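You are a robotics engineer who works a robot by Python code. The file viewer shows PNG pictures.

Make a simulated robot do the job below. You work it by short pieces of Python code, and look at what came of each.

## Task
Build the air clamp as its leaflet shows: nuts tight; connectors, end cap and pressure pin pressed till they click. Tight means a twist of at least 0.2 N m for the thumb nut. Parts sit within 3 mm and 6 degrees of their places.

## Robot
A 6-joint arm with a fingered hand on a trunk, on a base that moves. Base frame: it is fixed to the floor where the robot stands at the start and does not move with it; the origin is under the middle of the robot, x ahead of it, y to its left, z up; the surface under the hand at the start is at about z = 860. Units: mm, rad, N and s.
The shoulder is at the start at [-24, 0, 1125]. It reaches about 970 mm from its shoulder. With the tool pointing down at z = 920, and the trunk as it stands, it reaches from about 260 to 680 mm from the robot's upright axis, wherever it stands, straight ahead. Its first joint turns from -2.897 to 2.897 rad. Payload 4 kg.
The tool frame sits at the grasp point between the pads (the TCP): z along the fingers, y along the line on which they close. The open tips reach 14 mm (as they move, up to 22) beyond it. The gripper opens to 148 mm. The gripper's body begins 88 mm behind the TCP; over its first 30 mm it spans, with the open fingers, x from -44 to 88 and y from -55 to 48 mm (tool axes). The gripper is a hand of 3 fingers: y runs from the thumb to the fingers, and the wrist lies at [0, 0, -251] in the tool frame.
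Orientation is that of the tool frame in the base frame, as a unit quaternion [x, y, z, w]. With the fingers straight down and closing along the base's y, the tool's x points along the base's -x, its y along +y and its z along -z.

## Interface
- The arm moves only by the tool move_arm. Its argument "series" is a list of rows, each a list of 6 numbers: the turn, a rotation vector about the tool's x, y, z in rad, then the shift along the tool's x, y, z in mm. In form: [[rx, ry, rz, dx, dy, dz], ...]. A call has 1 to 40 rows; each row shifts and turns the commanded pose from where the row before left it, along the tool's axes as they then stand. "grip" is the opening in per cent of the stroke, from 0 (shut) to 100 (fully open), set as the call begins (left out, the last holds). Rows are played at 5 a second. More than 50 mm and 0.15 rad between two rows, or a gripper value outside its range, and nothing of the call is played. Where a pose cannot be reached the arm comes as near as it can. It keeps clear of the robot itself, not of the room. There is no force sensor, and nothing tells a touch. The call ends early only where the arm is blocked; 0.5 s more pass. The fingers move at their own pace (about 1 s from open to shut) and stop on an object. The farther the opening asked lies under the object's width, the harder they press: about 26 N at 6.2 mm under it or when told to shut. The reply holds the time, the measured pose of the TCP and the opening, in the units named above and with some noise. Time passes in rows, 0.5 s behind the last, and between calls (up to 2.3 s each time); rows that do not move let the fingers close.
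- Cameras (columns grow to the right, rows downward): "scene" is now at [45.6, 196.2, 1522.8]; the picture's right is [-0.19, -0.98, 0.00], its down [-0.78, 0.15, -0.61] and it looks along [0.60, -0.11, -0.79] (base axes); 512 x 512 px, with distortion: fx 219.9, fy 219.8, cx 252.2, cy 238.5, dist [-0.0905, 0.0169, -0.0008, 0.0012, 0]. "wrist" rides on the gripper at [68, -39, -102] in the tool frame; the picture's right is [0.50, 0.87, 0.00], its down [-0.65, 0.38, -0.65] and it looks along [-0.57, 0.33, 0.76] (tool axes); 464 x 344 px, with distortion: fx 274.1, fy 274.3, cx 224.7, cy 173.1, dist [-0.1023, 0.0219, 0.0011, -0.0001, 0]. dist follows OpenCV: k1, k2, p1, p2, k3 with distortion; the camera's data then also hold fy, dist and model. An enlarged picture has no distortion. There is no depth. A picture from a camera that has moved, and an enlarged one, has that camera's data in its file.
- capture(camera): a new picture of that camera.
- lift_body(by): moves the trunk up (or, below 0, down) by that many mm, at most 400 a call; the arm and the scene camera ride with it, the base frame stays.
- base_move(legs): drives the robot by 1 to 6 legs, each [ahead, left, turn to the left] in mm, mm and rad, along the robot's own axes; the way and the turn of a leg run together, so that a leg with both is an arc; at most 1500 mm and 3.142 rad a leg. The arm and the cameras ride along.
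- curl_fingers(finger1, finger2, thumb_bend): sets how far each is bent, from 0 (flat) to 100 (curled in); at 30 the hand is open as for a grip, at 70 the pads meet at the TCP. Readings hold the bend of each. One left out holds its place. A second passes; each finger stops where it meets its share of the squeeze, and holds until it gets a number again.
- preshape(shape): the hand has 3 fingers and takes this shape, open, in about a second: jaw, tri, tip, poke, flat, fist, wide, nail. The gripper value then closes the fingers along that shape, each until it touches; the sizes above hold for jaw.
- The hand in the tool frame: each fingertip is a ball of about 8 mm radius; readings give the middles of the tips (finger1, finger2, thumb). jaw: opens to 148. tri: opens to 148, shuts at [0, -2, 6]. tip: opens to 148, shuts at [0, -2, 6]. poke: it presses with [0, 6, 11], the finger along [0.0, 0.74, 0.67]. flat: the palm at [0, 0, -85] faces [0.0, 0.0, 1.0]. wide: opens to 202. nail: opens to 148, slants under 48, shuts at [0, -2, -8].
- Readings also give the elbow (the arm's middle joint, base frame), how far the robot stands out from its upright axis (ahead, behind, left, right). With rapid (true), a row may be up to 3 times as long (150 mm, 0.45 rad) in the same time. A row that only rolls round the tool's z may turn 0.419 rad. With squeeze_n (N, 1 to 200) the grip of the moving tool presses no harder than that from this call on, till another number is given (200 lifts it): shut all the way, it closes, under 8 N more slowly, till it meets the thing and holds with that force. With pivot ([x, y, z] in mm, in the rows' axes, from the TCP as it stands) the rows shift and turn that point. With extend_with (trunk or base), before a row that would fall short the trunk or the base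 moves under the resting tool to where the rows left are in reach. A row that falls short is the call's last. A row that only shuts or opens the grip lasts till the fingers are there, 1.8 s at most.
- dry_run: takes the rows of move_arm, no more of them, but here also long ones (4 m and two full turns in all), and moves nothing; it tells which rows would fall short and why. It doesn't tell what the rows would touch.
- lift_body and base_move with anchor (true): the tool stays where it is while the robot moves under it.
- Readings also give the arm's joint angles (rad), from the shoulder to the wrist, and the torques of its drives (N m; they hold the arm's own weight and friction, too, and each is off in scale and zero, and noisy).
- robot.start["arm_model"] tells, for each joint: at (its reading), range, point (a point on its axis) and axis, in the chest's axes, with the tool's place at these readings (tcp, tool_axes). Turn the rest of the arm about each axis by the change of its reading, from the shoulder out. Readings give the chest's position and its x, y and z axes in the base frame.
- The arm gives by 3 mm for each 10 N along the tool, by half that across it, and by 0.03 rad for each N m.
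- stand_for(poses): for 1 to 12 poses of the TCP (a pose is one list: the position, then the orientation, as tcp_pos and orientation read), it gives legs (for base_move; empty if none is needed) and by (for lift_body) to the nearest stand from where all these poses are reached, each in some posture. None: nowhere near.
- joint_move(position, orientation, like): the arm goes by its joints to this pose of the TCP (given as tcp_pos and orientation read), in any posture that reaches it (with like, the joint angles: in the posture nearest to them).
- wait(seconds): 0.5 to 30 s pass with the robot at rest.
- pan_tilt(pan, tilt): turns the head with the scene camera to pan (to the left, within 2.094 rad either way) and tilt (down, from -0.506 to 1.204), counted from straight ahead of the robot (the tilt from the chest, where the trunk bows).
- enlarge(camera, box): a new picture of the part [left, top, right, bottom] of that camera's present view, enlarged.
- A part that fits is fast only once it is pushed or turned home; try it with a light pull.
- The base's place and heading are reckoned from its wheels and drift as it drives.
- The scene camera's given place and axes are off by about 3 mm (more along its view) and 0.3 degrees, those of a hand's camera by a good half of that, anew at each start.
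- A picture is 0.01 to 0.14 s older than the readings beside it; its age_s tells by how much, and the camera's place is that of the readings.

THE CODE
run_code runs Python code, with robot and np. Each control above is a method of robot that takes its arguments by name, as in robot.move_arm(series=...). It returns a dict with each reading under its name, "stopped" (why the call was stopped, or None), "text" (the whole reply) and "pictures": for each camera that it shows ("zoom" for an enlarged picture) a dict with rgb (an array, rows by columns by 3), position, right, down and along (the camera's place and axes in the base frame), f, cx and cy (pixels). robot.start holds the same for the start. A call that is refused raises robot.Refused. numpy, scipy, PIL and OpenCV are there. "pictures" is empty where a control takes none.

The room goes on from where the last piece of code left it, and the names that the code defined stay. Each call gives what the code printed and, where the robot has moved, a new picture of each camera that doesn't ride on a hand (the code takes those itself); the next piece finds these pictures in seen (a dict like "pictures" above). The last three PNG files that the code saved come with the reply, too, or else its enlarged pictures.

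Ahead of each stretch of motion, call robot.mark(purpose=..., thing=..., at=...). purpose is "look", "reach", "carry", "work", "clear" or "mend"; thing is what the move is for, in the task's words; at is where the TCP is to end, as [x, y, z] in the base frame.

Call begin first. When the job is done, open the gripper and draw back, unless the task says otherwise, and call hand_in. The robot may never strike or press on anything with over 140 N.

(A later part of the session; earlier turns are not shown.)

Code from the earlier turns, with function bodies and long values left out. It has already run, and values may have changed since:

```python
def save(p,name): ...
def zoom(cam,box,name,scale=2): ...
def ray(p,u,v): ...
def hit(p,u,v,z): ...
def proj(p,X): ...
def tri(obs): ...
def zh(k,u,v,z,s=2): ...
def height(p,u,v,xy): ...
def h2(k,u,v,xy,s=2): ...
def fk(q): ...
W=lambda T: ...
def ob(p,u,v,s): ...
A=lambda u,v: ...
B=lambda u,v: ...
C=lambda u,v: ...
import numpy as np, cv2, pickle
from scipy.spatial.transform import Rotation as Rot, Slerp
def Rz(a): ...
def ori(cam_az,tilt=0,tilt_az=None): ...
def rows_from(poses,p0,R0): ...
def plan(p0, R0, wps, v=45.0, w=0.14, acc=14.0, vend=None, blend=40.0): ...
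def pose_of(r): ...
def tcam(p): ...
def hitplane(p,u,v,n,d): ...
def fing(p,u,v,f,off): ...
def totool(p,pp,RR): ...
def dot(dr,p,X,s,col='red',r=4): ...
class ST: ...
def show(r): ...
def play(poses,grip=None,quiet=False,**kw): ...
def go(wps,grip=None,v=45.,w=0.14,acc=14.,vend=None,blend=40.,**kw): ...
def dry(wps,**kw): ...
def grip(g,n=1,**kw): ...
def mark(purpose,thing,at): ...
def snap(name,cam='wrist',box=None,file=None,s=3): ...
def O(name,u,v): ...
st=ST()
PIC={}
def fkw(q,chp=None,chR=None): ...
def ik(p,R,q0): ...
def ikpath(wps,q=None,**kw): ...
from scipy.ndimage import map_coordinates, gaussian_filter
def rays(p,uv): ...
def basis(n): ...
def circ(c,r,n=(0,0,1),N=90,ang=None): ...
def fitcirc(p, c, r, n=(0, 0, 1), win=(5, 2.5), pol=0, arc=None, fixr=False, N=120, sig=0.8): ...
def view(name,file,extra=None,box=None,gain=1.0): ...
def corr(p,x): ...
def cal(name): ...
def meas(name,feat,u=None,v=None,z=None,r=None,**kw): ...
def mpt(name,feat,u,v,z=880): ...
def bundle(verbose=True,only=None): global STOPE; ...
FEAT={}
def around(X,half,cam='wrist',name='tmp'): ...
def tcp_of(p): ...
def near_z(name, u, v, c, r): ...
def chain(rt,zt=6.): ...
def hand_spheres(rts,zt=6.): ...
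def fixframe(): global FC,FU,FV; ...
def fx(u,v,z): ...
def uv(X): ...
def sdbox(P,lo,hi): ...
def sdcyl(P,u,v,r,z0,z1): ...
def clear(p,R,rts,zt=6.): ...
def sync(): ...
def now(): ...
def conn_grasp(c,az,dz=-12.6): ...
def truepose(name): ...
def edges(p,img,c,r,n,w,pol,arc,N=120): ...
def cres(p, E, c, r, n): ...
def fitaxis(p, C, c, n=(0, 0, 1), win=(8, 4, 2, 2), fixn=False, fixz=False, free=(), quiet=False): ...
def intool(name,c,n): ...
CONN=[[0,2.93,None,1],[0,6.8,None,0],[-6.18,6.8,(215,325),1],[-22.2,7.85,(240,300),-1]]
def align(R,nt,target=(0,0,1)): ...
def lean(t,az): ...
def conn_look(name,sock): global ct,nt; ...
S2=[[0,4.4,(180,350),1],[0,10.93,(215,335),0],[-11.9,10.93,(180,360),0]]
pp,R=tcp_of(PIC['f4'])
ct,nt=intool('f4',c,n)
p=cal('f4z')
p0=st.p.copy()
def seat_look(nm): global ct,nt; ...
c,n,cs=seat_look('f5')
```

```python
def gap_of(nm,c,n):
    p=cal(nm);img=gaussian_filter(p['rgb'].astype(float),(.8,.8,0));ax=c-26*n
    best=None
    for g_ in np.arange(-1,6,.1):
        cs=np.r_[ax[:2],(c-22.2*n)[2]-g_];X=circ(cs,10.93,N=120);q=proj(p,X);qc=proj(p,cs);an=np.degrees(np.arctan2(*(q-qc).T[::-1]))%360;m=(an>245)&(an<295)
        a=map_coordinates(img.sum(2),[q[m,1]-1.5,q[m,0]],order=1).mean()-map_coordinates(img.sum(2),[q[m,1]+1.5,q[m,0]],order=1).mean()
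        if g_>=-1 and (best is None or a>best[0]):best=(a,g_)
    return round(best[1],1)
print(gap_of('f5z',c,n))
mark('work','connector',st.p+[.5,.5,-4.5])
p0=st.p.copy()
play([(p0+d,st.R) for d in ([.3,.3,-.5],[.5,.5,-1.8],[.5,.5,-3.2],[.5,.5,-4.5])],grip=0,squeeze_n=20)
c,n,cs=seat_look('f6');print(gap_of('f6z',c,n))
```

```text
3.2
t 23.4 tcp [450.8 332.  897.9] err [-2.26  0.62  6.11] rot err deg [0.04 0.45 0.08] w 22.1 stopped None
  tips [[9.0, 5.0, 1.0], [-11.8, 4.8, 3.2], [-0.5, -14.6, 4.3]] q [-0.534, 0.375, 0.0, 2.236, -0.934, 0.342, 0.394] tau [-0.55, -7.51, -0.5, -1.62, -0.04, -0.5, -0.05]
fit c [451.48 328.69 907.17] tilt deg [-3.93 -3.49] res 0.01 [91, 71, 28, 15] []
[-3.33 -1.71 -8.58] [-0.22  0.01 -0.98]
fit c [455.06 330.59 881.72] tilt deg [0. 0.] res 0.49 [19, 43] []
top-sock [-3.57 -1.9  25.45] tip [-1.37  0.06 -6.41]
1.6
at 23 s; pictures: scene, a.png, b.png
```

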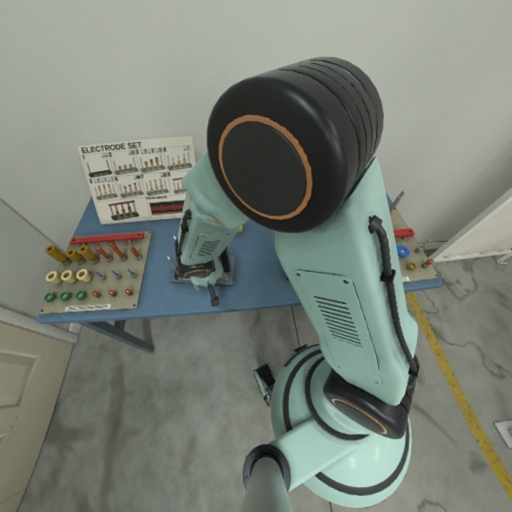

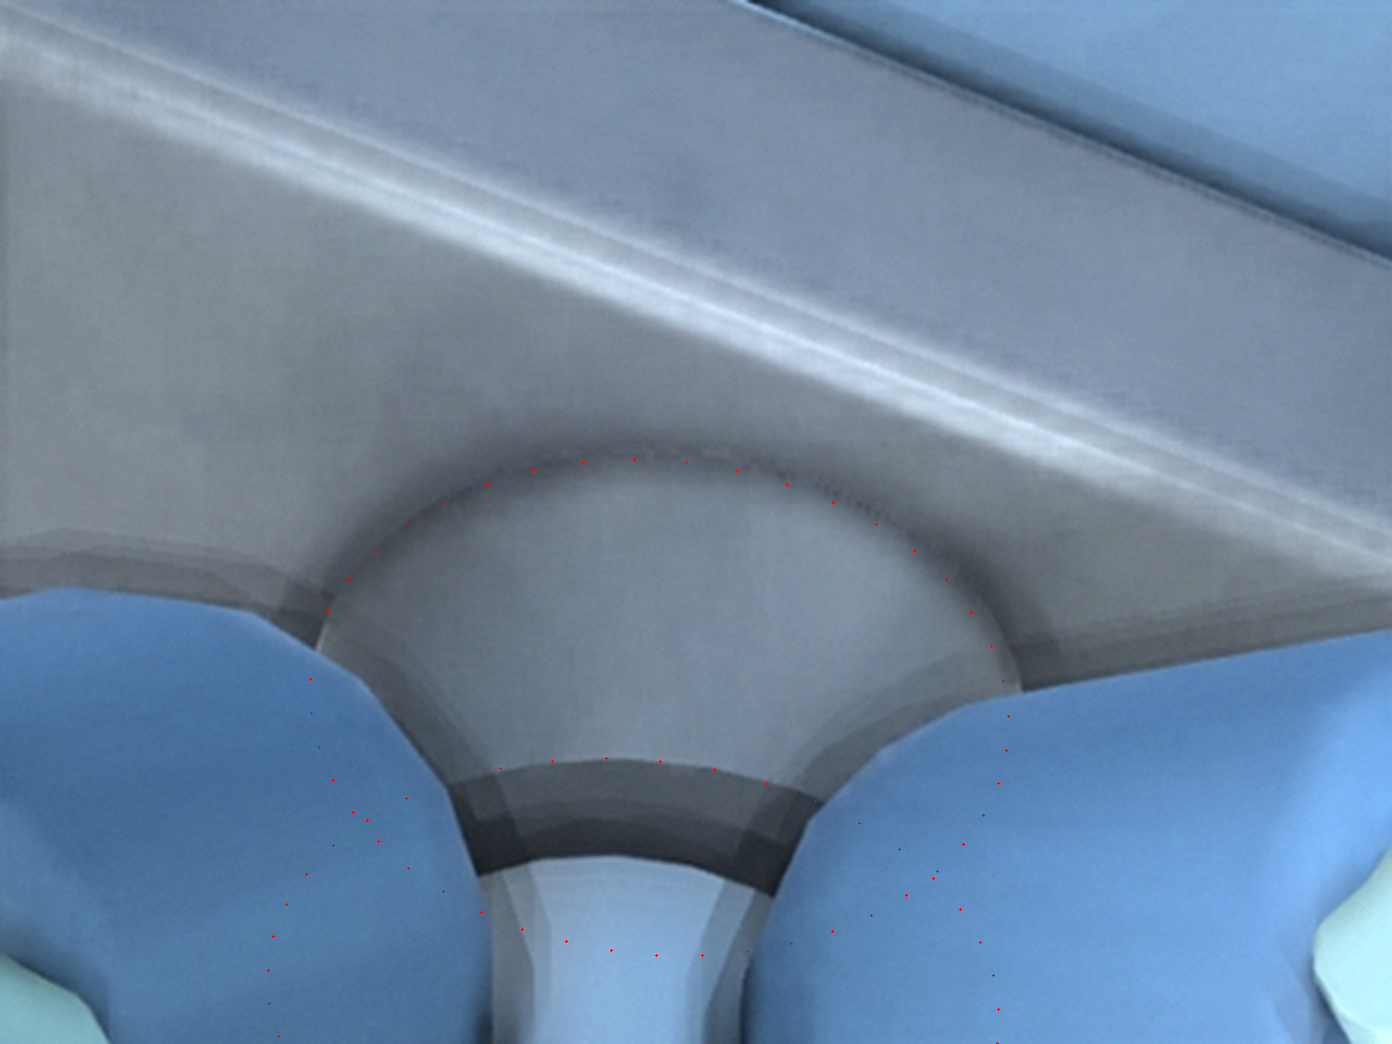

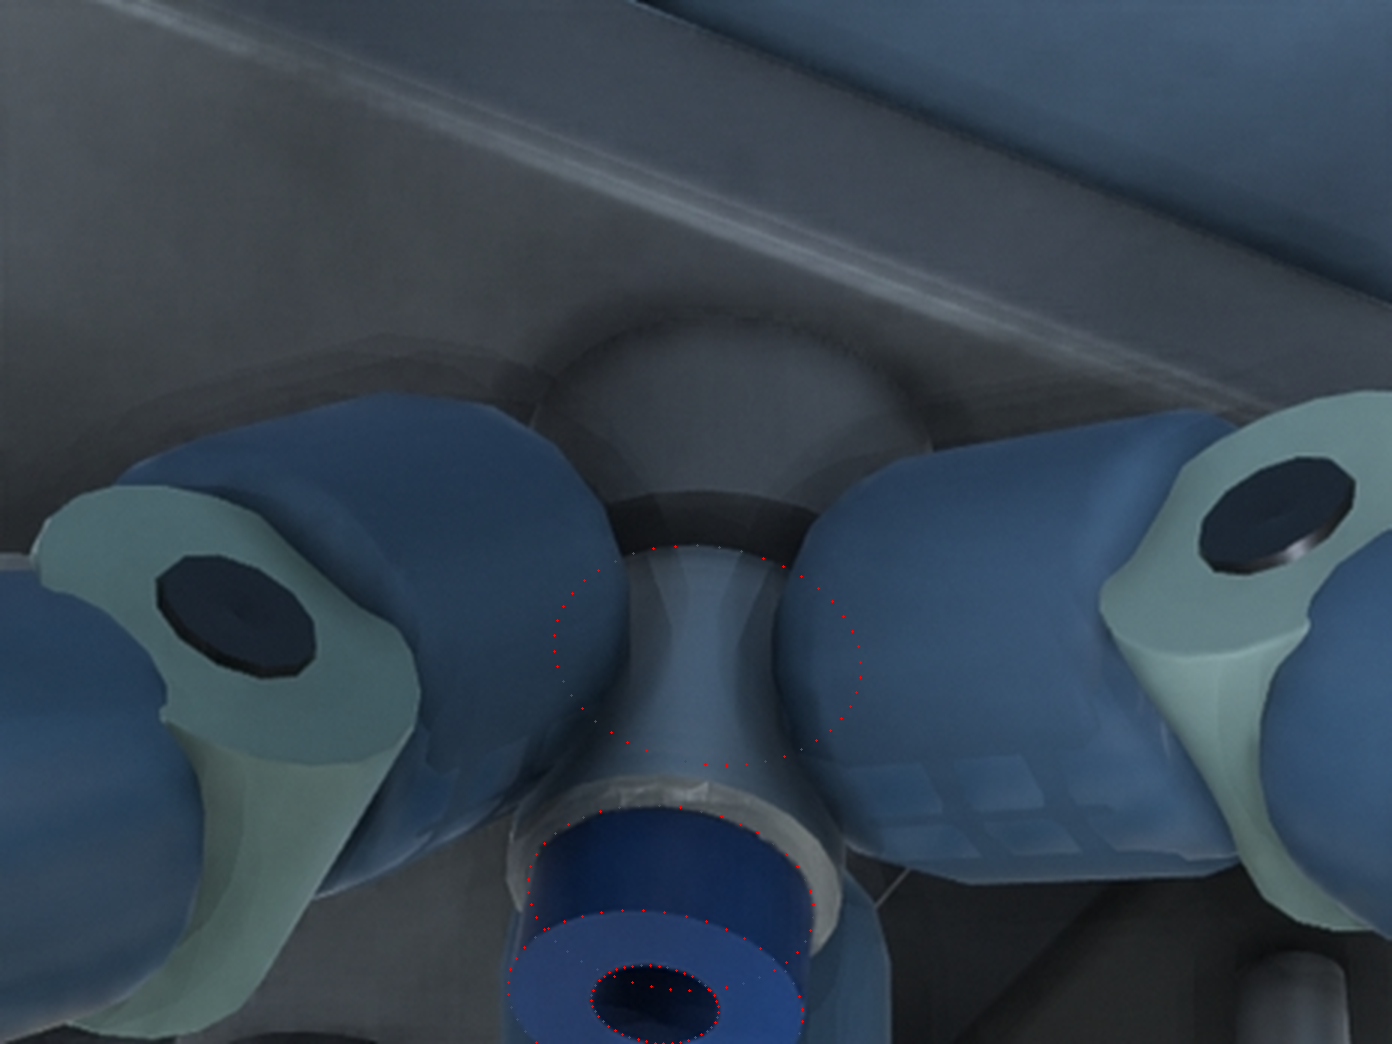

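```python
R=st.R;p0=st.p.copy()
s1=FEAT['s1'][:3].copy()
pair=np.array([4*.866,-2,6.])   # middle between the two low fingertips when shut
above=s1+[0,0,22.2+1.6+8+5]-R@pair
print(above,p0,[clear(above+[0,0,h],R,rt) for h,rt in ((0,22),(0,8),(-12,8),(-20,22))])
mark('work','connector',above)
play([(p0+[-1.5,-.5,6],R),(p0+[-1.5,-.5,7],R),(p0+[-1,-.5,14],R),((p0+[-1,-.5,14]+above)/2+[0,0,3],R),(above,R)],grip=19)
snap('f7',box=[160,60,290,158]);p=cal('f7');pp,Rr=tcp_of(PIC['f7'])
view('f7','a.png',extra=[(circ(s1+[0,0,23.8],6.8),'yellow'),(circ(s1,10.9),'yellow')],gain=1.4)
```

```text
[454.34 330.98 928.2 ] [453.06 331.38 891.79] [[('post', (2.0, 'p')), ('FR', (13.5, 'f')), ('block', (20.0, 'f'))], [('post', (2.0, 'p')), ('FR', (12.6, 'f')), ('anvil', (24.4, 'f'))], [('post', (2.0, 'p')), ('FR', (8.7, 'p')), ('block', (16.1, 'f'))], [('post', (2.0, 'p')), ('FR', (3.4, 'p')), ('block', (3.6, 'f'))]]
t 24.8 tcp [456.  333.  927.3] err [ 1.66  2.02 -0.9 ] rot err deg [-0.07  0.46  0.06] w 27.0 stopped None
  tips [[14.4, 9.9, 4.2], [-16.7, 9.5, 5.2], [0.2, -18.3, 5.6]] q [-0.536, 0.3, 0.0, 2.222, -0.764, 0.403, 0.215] tau [-0.82, -17.93, -0.61, -3.85, -0.3, 0.23, -0.1]
at 25 s; pictures: scene, a.png
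```

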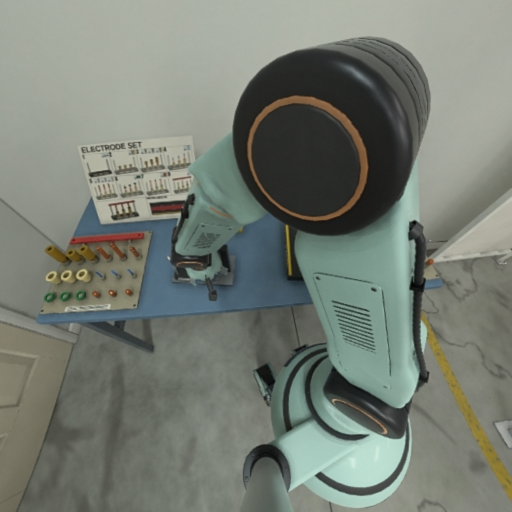

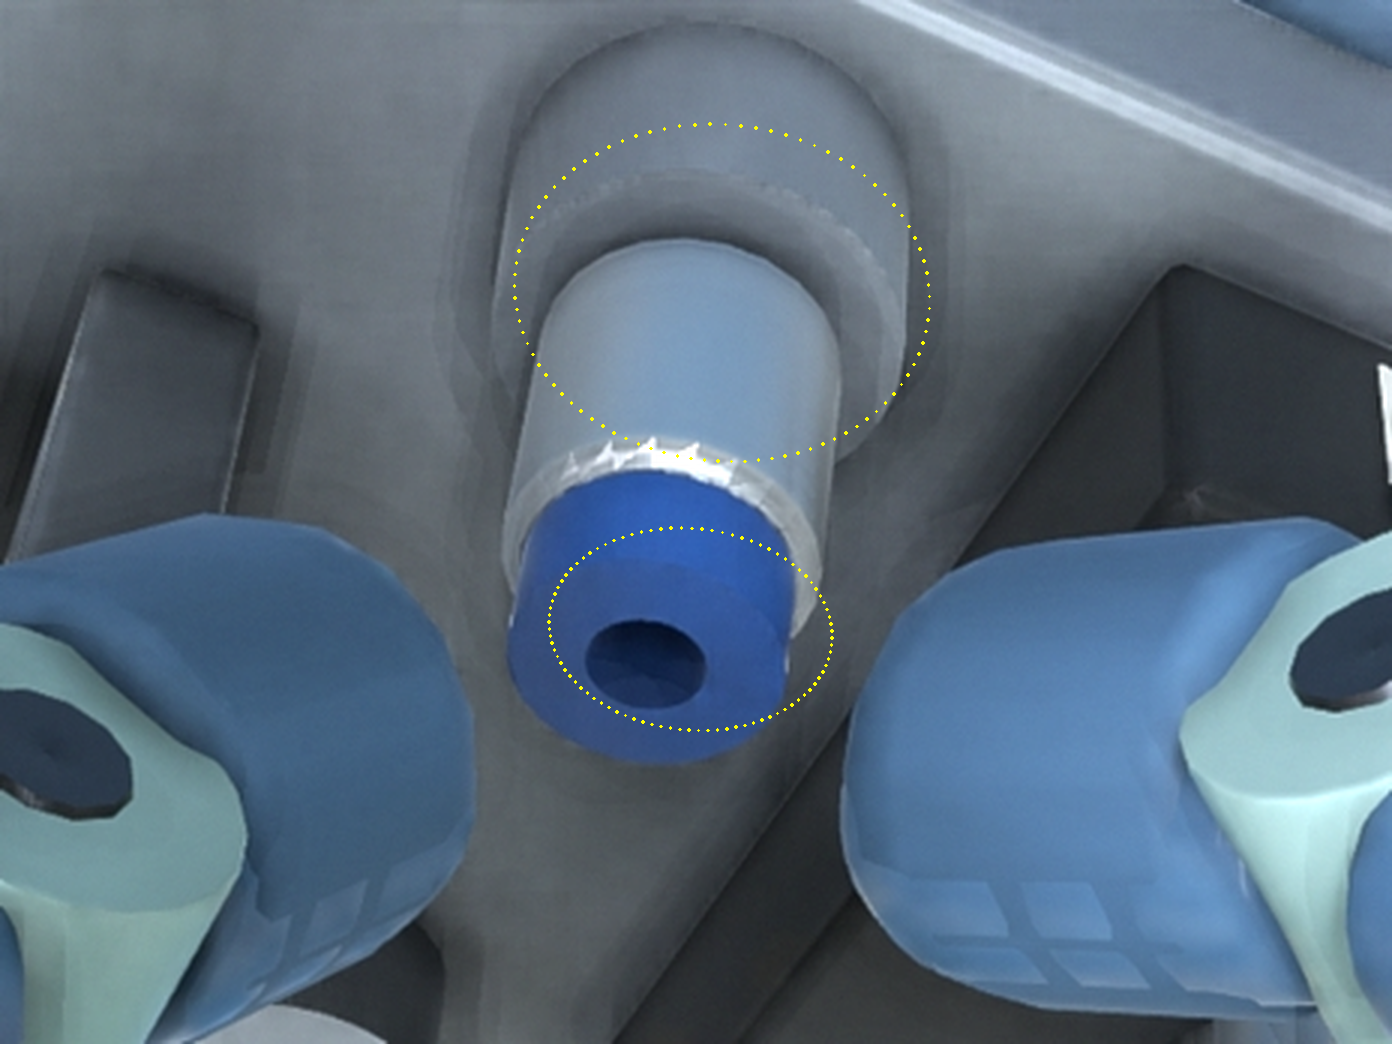

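```python
p=cal('f7');PIC['f7']['marks'].clear()
CONN2=[[0,2.93,None,1],[0,6.8,(0,180),0],[-6.18,6.8,(215,325),1],[-22.2,7.85,(200,340),-1]]
c,n=fitaxis(p,CONN2,hit(p,*O('f7',645,663)[1:],907.5),[-.06,-.05,1]);print(intool('f7',c,n))
cs,_=fitaxis(p,[[0,10.93,(200,340),1],[-11.95,10.93,(180,360),0]],c-24*n,fixn=True,win=(10,6,4,2,2));print(c-cs,c-22.2*n-cs)
view('f7','a.png',gain=1.4)
print(tcp_of(PIC['f7'])[0],fkw(st.r['joint angles'])[0])
for nm in ('t1','t2','t3','t4a','t5a','f1','f2','f3','f4','f5','f6','f7'):
    p=PIC[nm];r_=st.log[p['stop']-1][3];pp,R_=tcp_of(p);pf,Rf=fkw(r_['joint angles'])
    print(nm,'pic-reply',pp-r_['tcp_pos'],'fk-reply',pf-r_['tcp_pos'],'rot pic-fk',np.degrees(Rot.from_matrix(R_@Rf.T).as_rotvec()),'rot rep-fk',np.degrees(Rot.from_matrix(pose_of(r_)[1]@Rf.T).as_rotvec()))
```

```text
fit c [453.86 329.07 907.31] tilt deg [-0.92 -2.14] res 0.22 [120, 60, 32, 44] []
(array([ 7.14, -5.68, 20.22]), array([-0.27,  0.04, -0.96]))
fit c [454.13 330.13 883.47] tilt deg [0. 0.] res 0.25 [22, 51] []
[-0.28 -1.06 23.83] [ 0.08 -0.23  1.65]
[455.95 332.61 929.1 ] [454.42 331.75 928.14]
t1 pic-reply [-0.2   0.18  0.32] fk-reply [-1.4  -0.21 -1.64] rot pic-fk [ 0.08 -0.22 -0.06] rot rep-fk [-0.   -0.05 -0.01]
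t2 pic-reply [-0.1   1.51 -0.77] fk-reply [-0.99  0.61 -1.44] rot pic-fk [ 0.05 -0.16 -0.16] rot rep-fk [ 0.02 -0.06 -0.15]
t3 pic-reply [0.03 1.74 0.88] fk-reply [-0.18  0.17 -0.7 ] rot pic-fk [ 0.13 -0.02 -0.31] rot rep-fk [-0.07  0.03 -0.22]
t4a pic-reply [0.98 0.07 0.11] fk-reply [ 0.23 -0.1  -0.62] rot pic-fk [ 0.12 -0.06 -0.14] rot rep-fk [-0.06  0.01 -0.18]
t5a pic-reply [-0.25  0.13 -0.27] fk-reply [-0.07 -0.75 -0.53] rot pic-fk [ 0.02 -0.05 -0.21] rot rep-fk [ 0.06  0.07 -0.03]
f1 pic-reply [-0.49 -0.84  0.56] fk-reply [-0.61 -0.95 -0.08] rot pic-fk [-0.04  0.08 -0.26] rot rep-fk [-0.03  0.07 -0.07]
f2 pic-reply [ 1.54  1.65 -0.3 ] fk-reply [ 0.14  0.95 -0.45] rot pic-fk [ 0.04 -0.01 -0.2 ] rot rep-fk [-0.01  0.07  0.03]
f3 pic-reply [ 1.09  0.96 -0.43] fk-reply [-0.27 -1.26 -1.  ] rot pic-fk [ 0.13  0.   -0.11] rot rep-fk [ 0.11 -0.04  0.02]
f4 pic-reply [-0.29  0.32 -0.53] fk-reply [-0.76 -0.83 -1.98] rot pic-fk [ 0.25 -0.04 -0.12] rot rep-fk [ 0.14 -0.1  -0.02]
f5 pic-reply [ 1.17  1.44 -0.33] fk-reply [ 1.41 -0.3  -1.63] rot pic-fk [ 0.24 -0.08 -0.01] rot rep-fk [ 0.18 -0.01  0.04]
f6 pic-reply [ 0.37 -0.7   0.28] fk-reply [ 1.15 -0.65 -1.29] rot pic-fk [ 0.17  0.08 -0.12] rot rep-fk [ 0.13 -0.   -0.06]
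f7 pic-reply [-0.05 -0.39  1.8 ] fk-reply [-1.58 -1.25  0.84] rot pic-fk [-0.   -0.01 -0.07] rot rep-fk [0.05 0.04 0.03]
at 25 s; pictures: a.png
```

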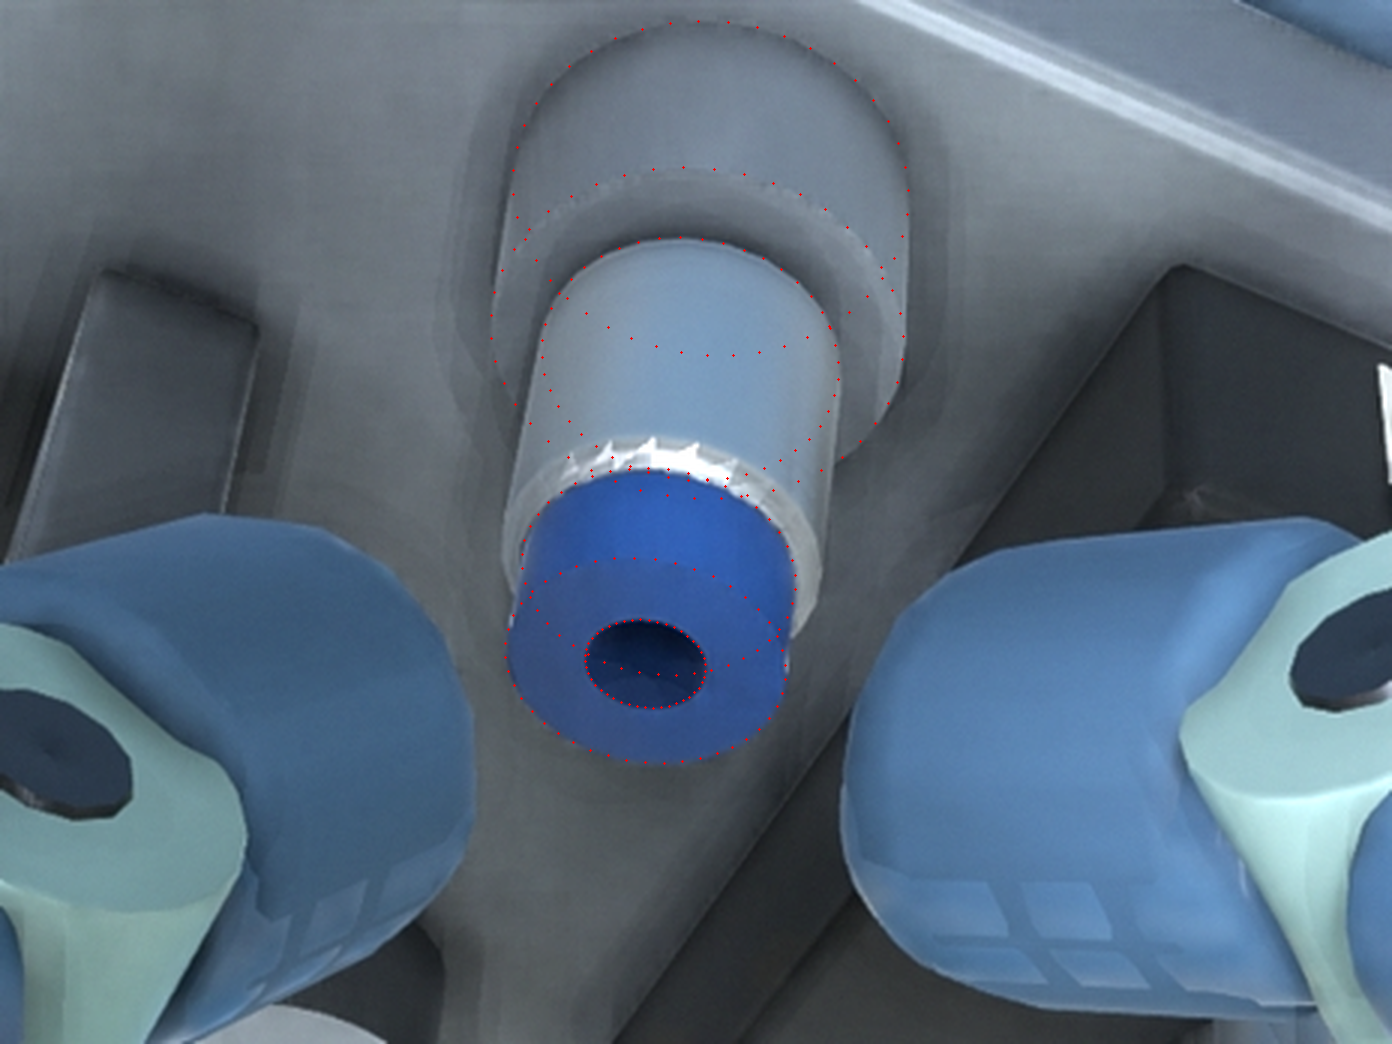

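```python
pp,Rr=tcp_of(PIC['f7'])
off=st.p-pp          # picture frame -> commanded frame
top=c+[0.1,0.4,0]
Rp=ori(192,20)
tg=top+[0,0,8]-Rp@pair
print(tg,[clear(s1+[0,-.5,31+h]-Rp@pair,Rp,8) for h in (6,-5)])
off=off*0.6+[0,0,0]
mark('work','connector',tg-[0,0,2])
play([(tg+off+[0,0,6.5],Slerp([0,1],Rot.from_matrix([st.R,Rp]))(0.6).as_matrix()),(tg+off+[0,0,5],Rp),(tg+off+[0,0,3],Rp)],grip=0,squeeze_n=15)
snap('f8',box=[160,75,290,173]);view('f8','a.png',gain=1.4)
```

```text
[455.63 329.82 922.31] [[('post', (5.9, 'p')), ('FR', (16.3, 'f')), ('anvil', (25.7, 'f'))], [('post', (5.9, 'p')), ('FR', (15.1, 'p')), ('block', (17.5, 'f'))]]
t 25.9 tcp [455.4 328.6 924.9] err [ 0.74 -0.24  0.13] rot err deg [-0.14  0.25  0.23] w 0.0 stopped None
  tips [[8.8, 6.3, 6.7], [-6.7, 3.6, 6.4], [0.7, -9.1, 7.2]] q [-0.529, 0.29, 0.0, 2.283, -1.019, 0.323, 0.555] tau [-0.72, -17.16, -0.45, -3.55, -0.11, -0.02, -0.14]
at 26 s; pictures: scene, a.png
```

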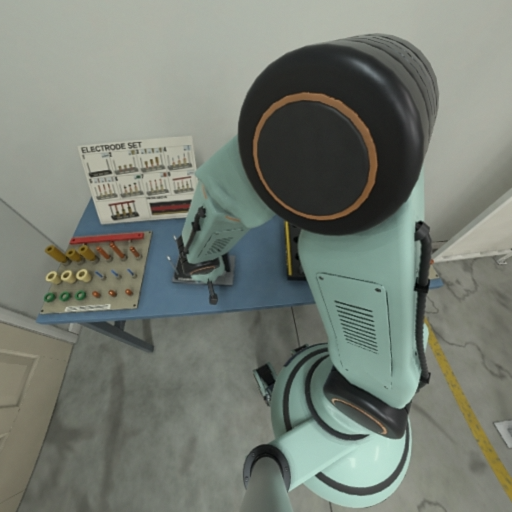

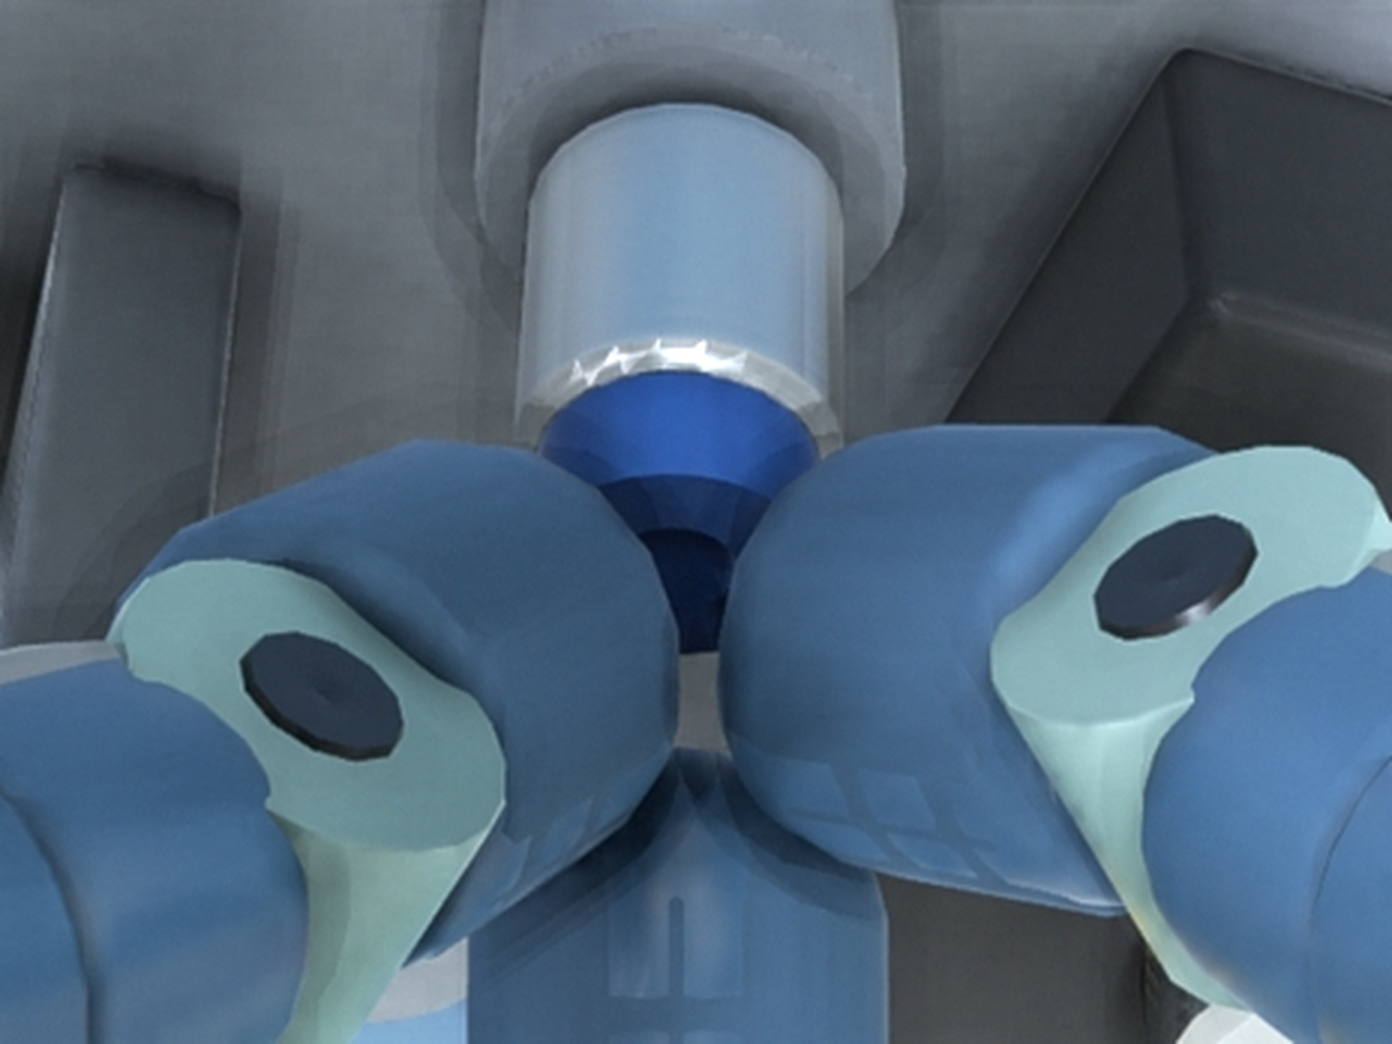

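```python
p0=st.p.copy()
mark('work','connector',p0-[0,0,5])
play([(p0+[0.1,-.5,-z],st.R) for z in (2,4,6.5,9,11.5,13.5)])
snap('f9',box=[160,75,290,173]);view('f9','a.png',gain=1.4)
```

```text
t 27.3 tcp [452.  328.5 919.9] err [-2.76  0.16  8.63] rot err deg [ 0.14 -0.03  0.38] w 2.4 stopped None
  tips [[5.2, 9.5, 6.2], [-2.7, 3.4, 3.9], [-0.4, -6.3, 3.7]] q [-0.531, 0.298, 0.0, 2.297, -1.096, 0.307, 0.632] tau [0.15, -1.33, -0.77, 0.45, 0.57, -0.2, -0.07]
at 27 s; pictures: scene, a.png
```

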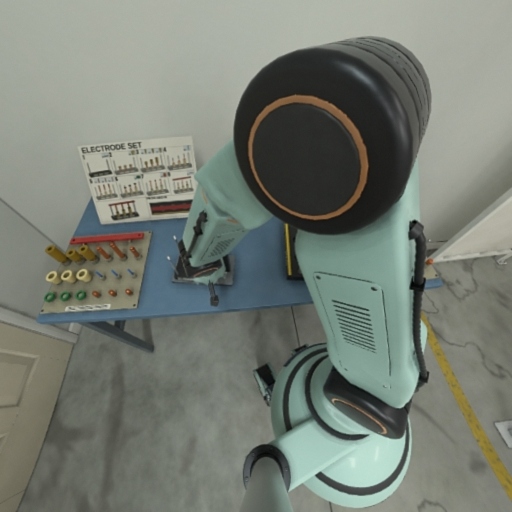

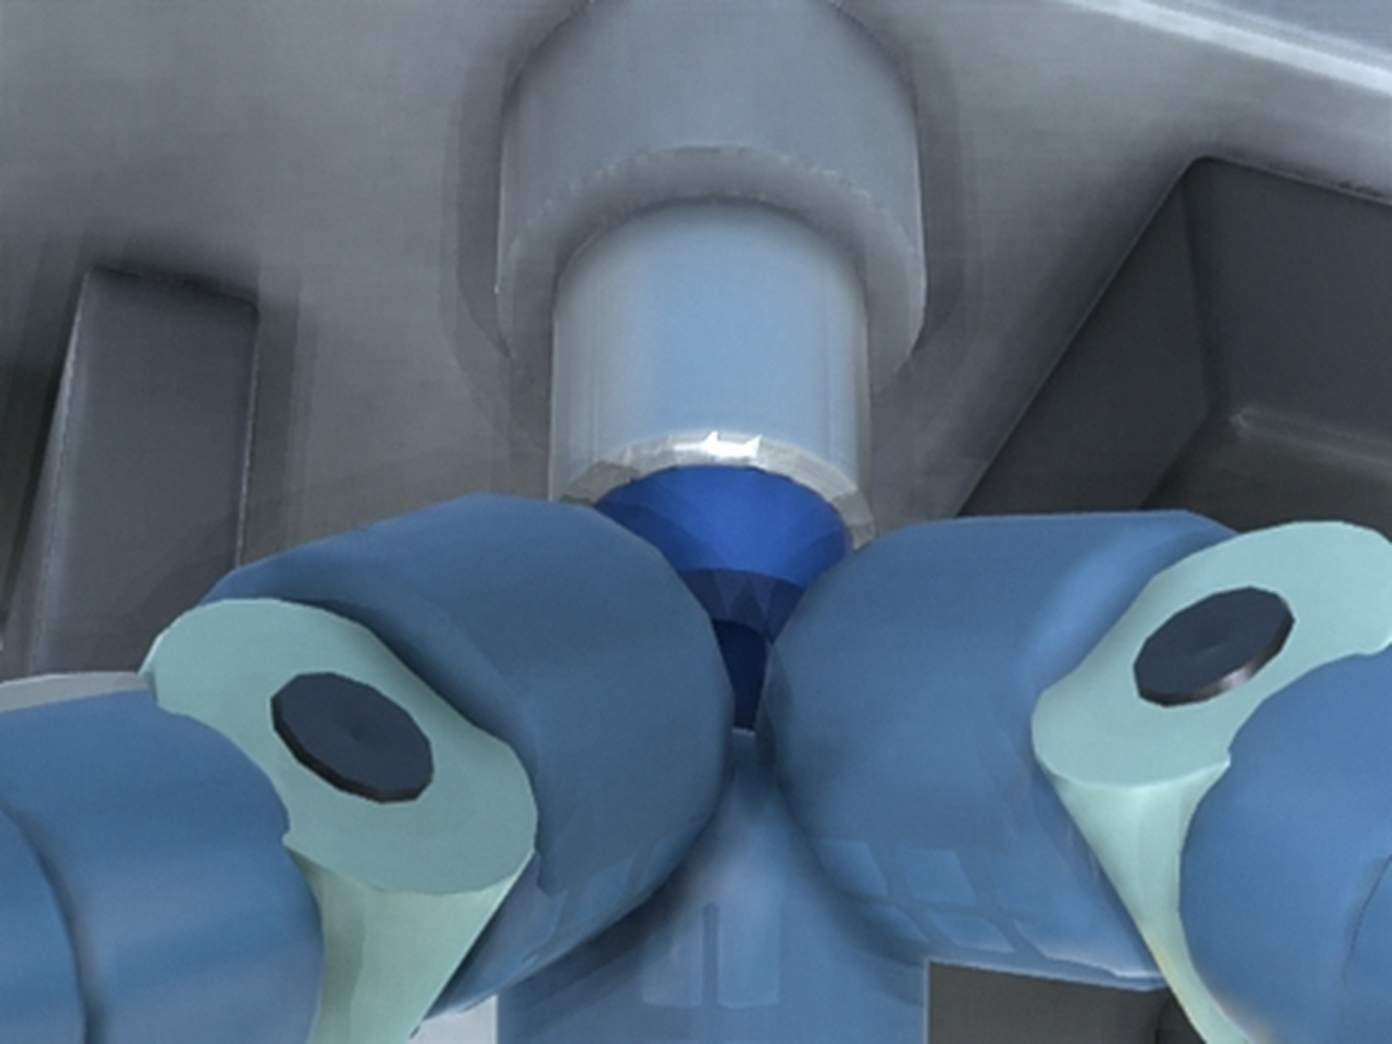

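```python
p=cal('f9');pp,Rr=tcp_of(PIC['f9'])
CONN3=[[0,6.8,(255,290),1],[-6.18,6.8,(215,325),1],[-22.2,7.85,(190,350),-1]]
cs,_=fitaxis(p,[[0,10.93,(200,340),1],[-11.95,10.93,(180,360),0]],hit(p,*O('f9',712,292)[1:],s1[2]-.8),fixn=True,win=(10,6,4,2,2))
c,n=fitaxis(p,CONN3,cs+[0,0,22.2],win=(8,4,2,2),fixn=True);print(c-cs)
p0=st.p.copy();R=st.R
gp=s1+[0,0,22.2-9.5]-6*R[:,2]+[0,-.5,0]
print(gp,clear(gp,R,19))
mark('work','connector',gp)
play([(p0+[0,0,6],R),(p0+[0,0,12],R)],quiet=True)
go([(gp+[1,0,16],R),(gp,R)],grip=21,v=6,acc=3,vend=3)
snap('f10',box=[150,75,290,180],file='b.png')
grip(0,1,squeeze_n=8)
snap('f11',box=[150,75,290,180],file='a.png');
```

```text
fit c [454.28 330.35 881.32] tilt deg [0. 0.] res 0.28 [27, 28] []
fit c [456.62 331.2  901.76] tilt deg [0. 0.] res 0.25 [7, 24, 44] []
[ 2.34  0.85 20.44]
[450.43 329.01 902.86] [('block', (4.2, 'f')), ('post', (9.0, 'p')), ('FR', (13.0, 'p'))]
t 29.3 tcp [452.  329.  902.4] err [ 1.57 -0.01 -0.46] rot err deg [-0.16  0.14  0.22] w 30.8 stopped None
  tips [[21.4, 12.1, 6.2], [-20.0, 12.2, 5.9], [-0.6, -22.8, 6.3]] q [-0.534, 0.344, 0.0, 2.299, -1.22, 0.293, 0.768] tau [-1.18, -19.31, -0.37, -3.41, -0.23, 0.18, -0.13]
t 30.6 tcp [451.8 328.6 901.9] err [ 1.37 -0.41 -0.96] rot err deg [-0.16  0.14  0.22] w 11.2 stopped None
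  tips [[12.6, 8.3, 5.7], [-11.8, 7.3, 6.0], [-0.2, -13.1, 5.9]] q [-0.532, 0.346, 0.0, 2.3, -1.225, 0.291, 0.773] tau [-0.72, -18.65, -0.62, -3.11, -0.11, 0.13, -0.16]
at 31 s; pictures: scene, b.png, a.png
```

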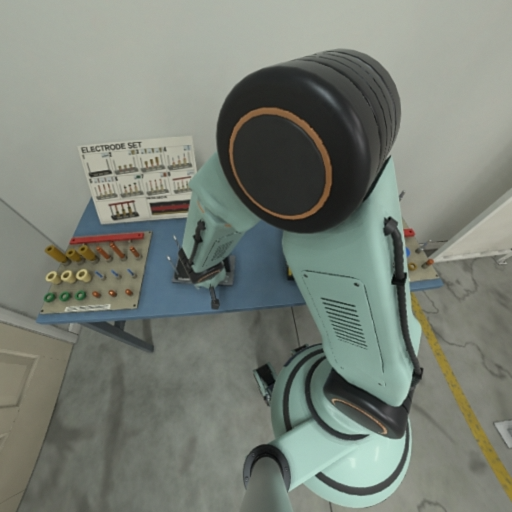

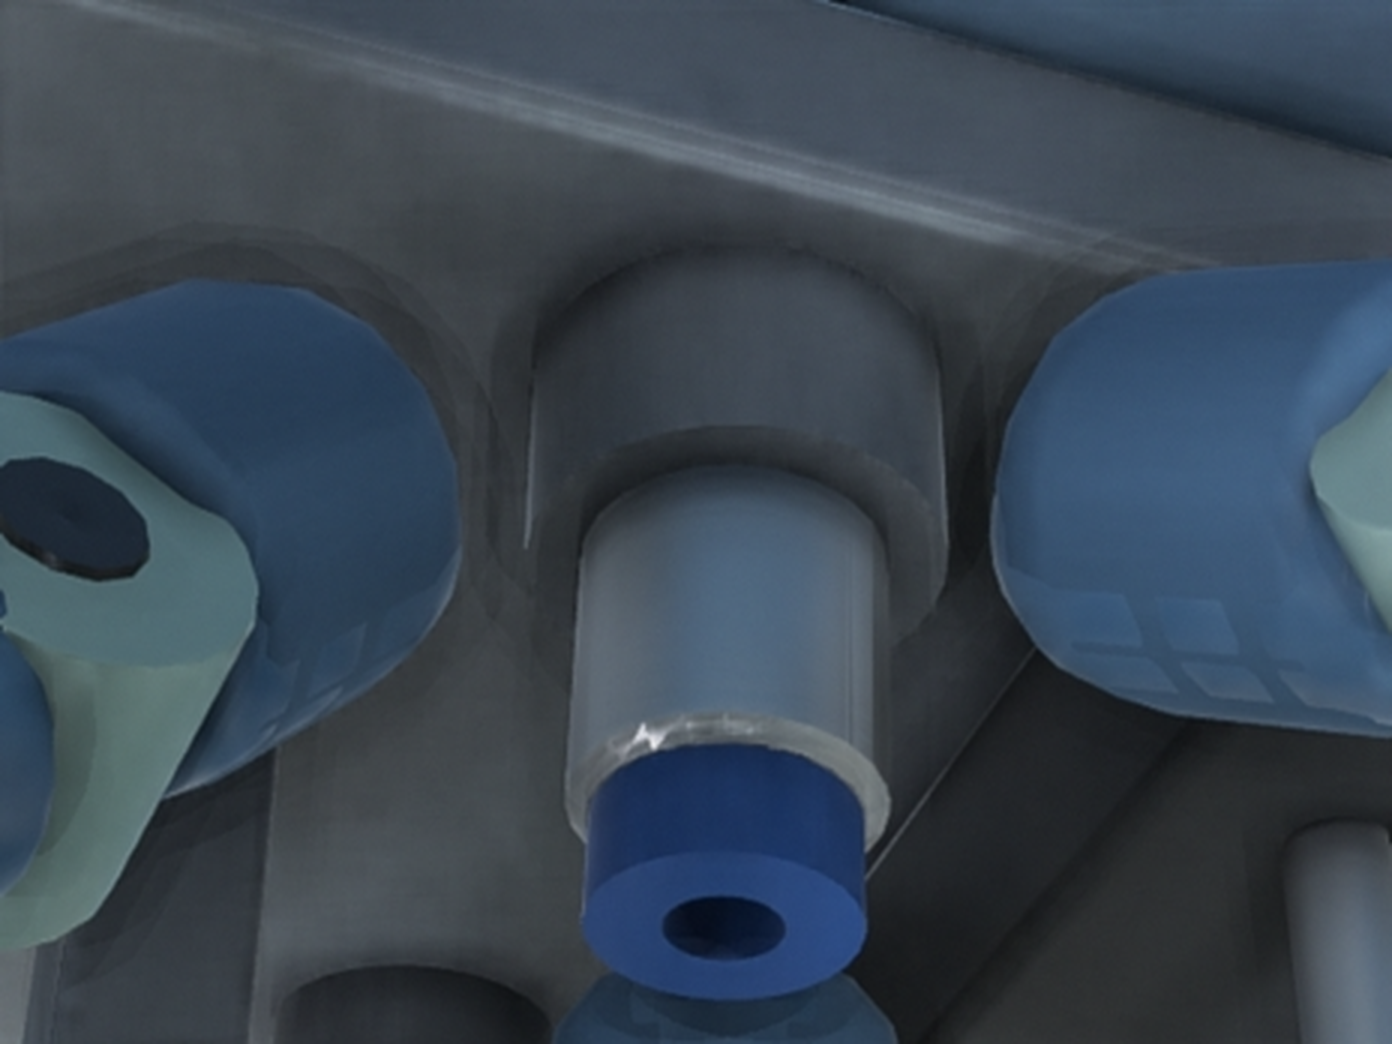

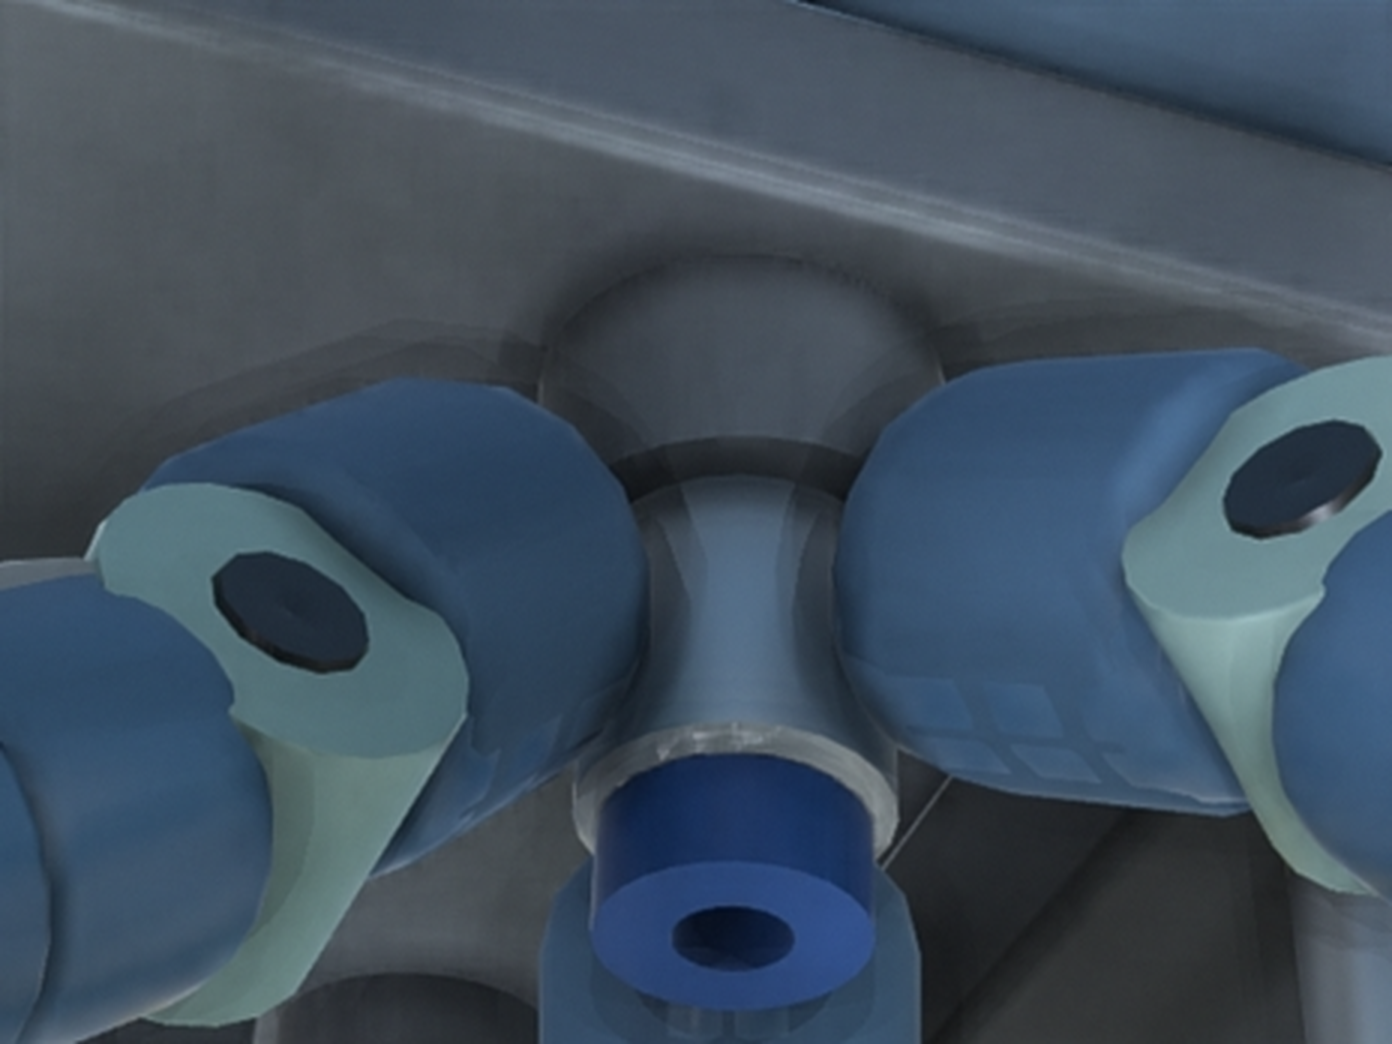

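```python
p=cal('f10');cs,_=fitaxis(p,[[0,10.93,(200,340),0],[-11.95,10.93,(180,360),0]],hit(p,*O('f10',737,550)[1:],s1[2]-.8),fixn=True,win=(10,6,4,2,2))
c,n=fitaxis(p,CONN2,hit(p,*O('f10',724,928)[1:],s1[2]+22));print(c-cs)
p0=st.p.copy()
mark('work','connector',p0+[0,0,1])
play([(p0+[0,0,1.5],st.R),(p0+[0,0,3],st.R)])
snap('f12',box=[150,75,290,180],file='a.png');
```

```text
fit c [452.87 331.36 884.17] tilt deg [0. 0.] res 0.20 [33, 48] []
fit c [453.59 330.92 905.54] tilt deg [-0.66 -1.34] res 0.02 [120, 60, 26, 40] []
[ 0.71 -0.44 21.37]
t 31.5 tcp [452.7 329.6 903.5] err [ 2.27  0.59 -2.36] rot err deg [-0.13  0.38  0.25] w 10.9 stopped None
  tips [[13.0, 6.4, 5.7], [-10.9, 6.9, 5.8], [-0.2, -13.1, 5.9]] q [-0.532, 0.34, 0.0, 2.299, -1.201, 0.293, 0.747] tau [-0.72, -23.93, -0.66, -4.83, -0.36, 0.53, -0.2]
at 32 s; pictures: scene, a.png
```

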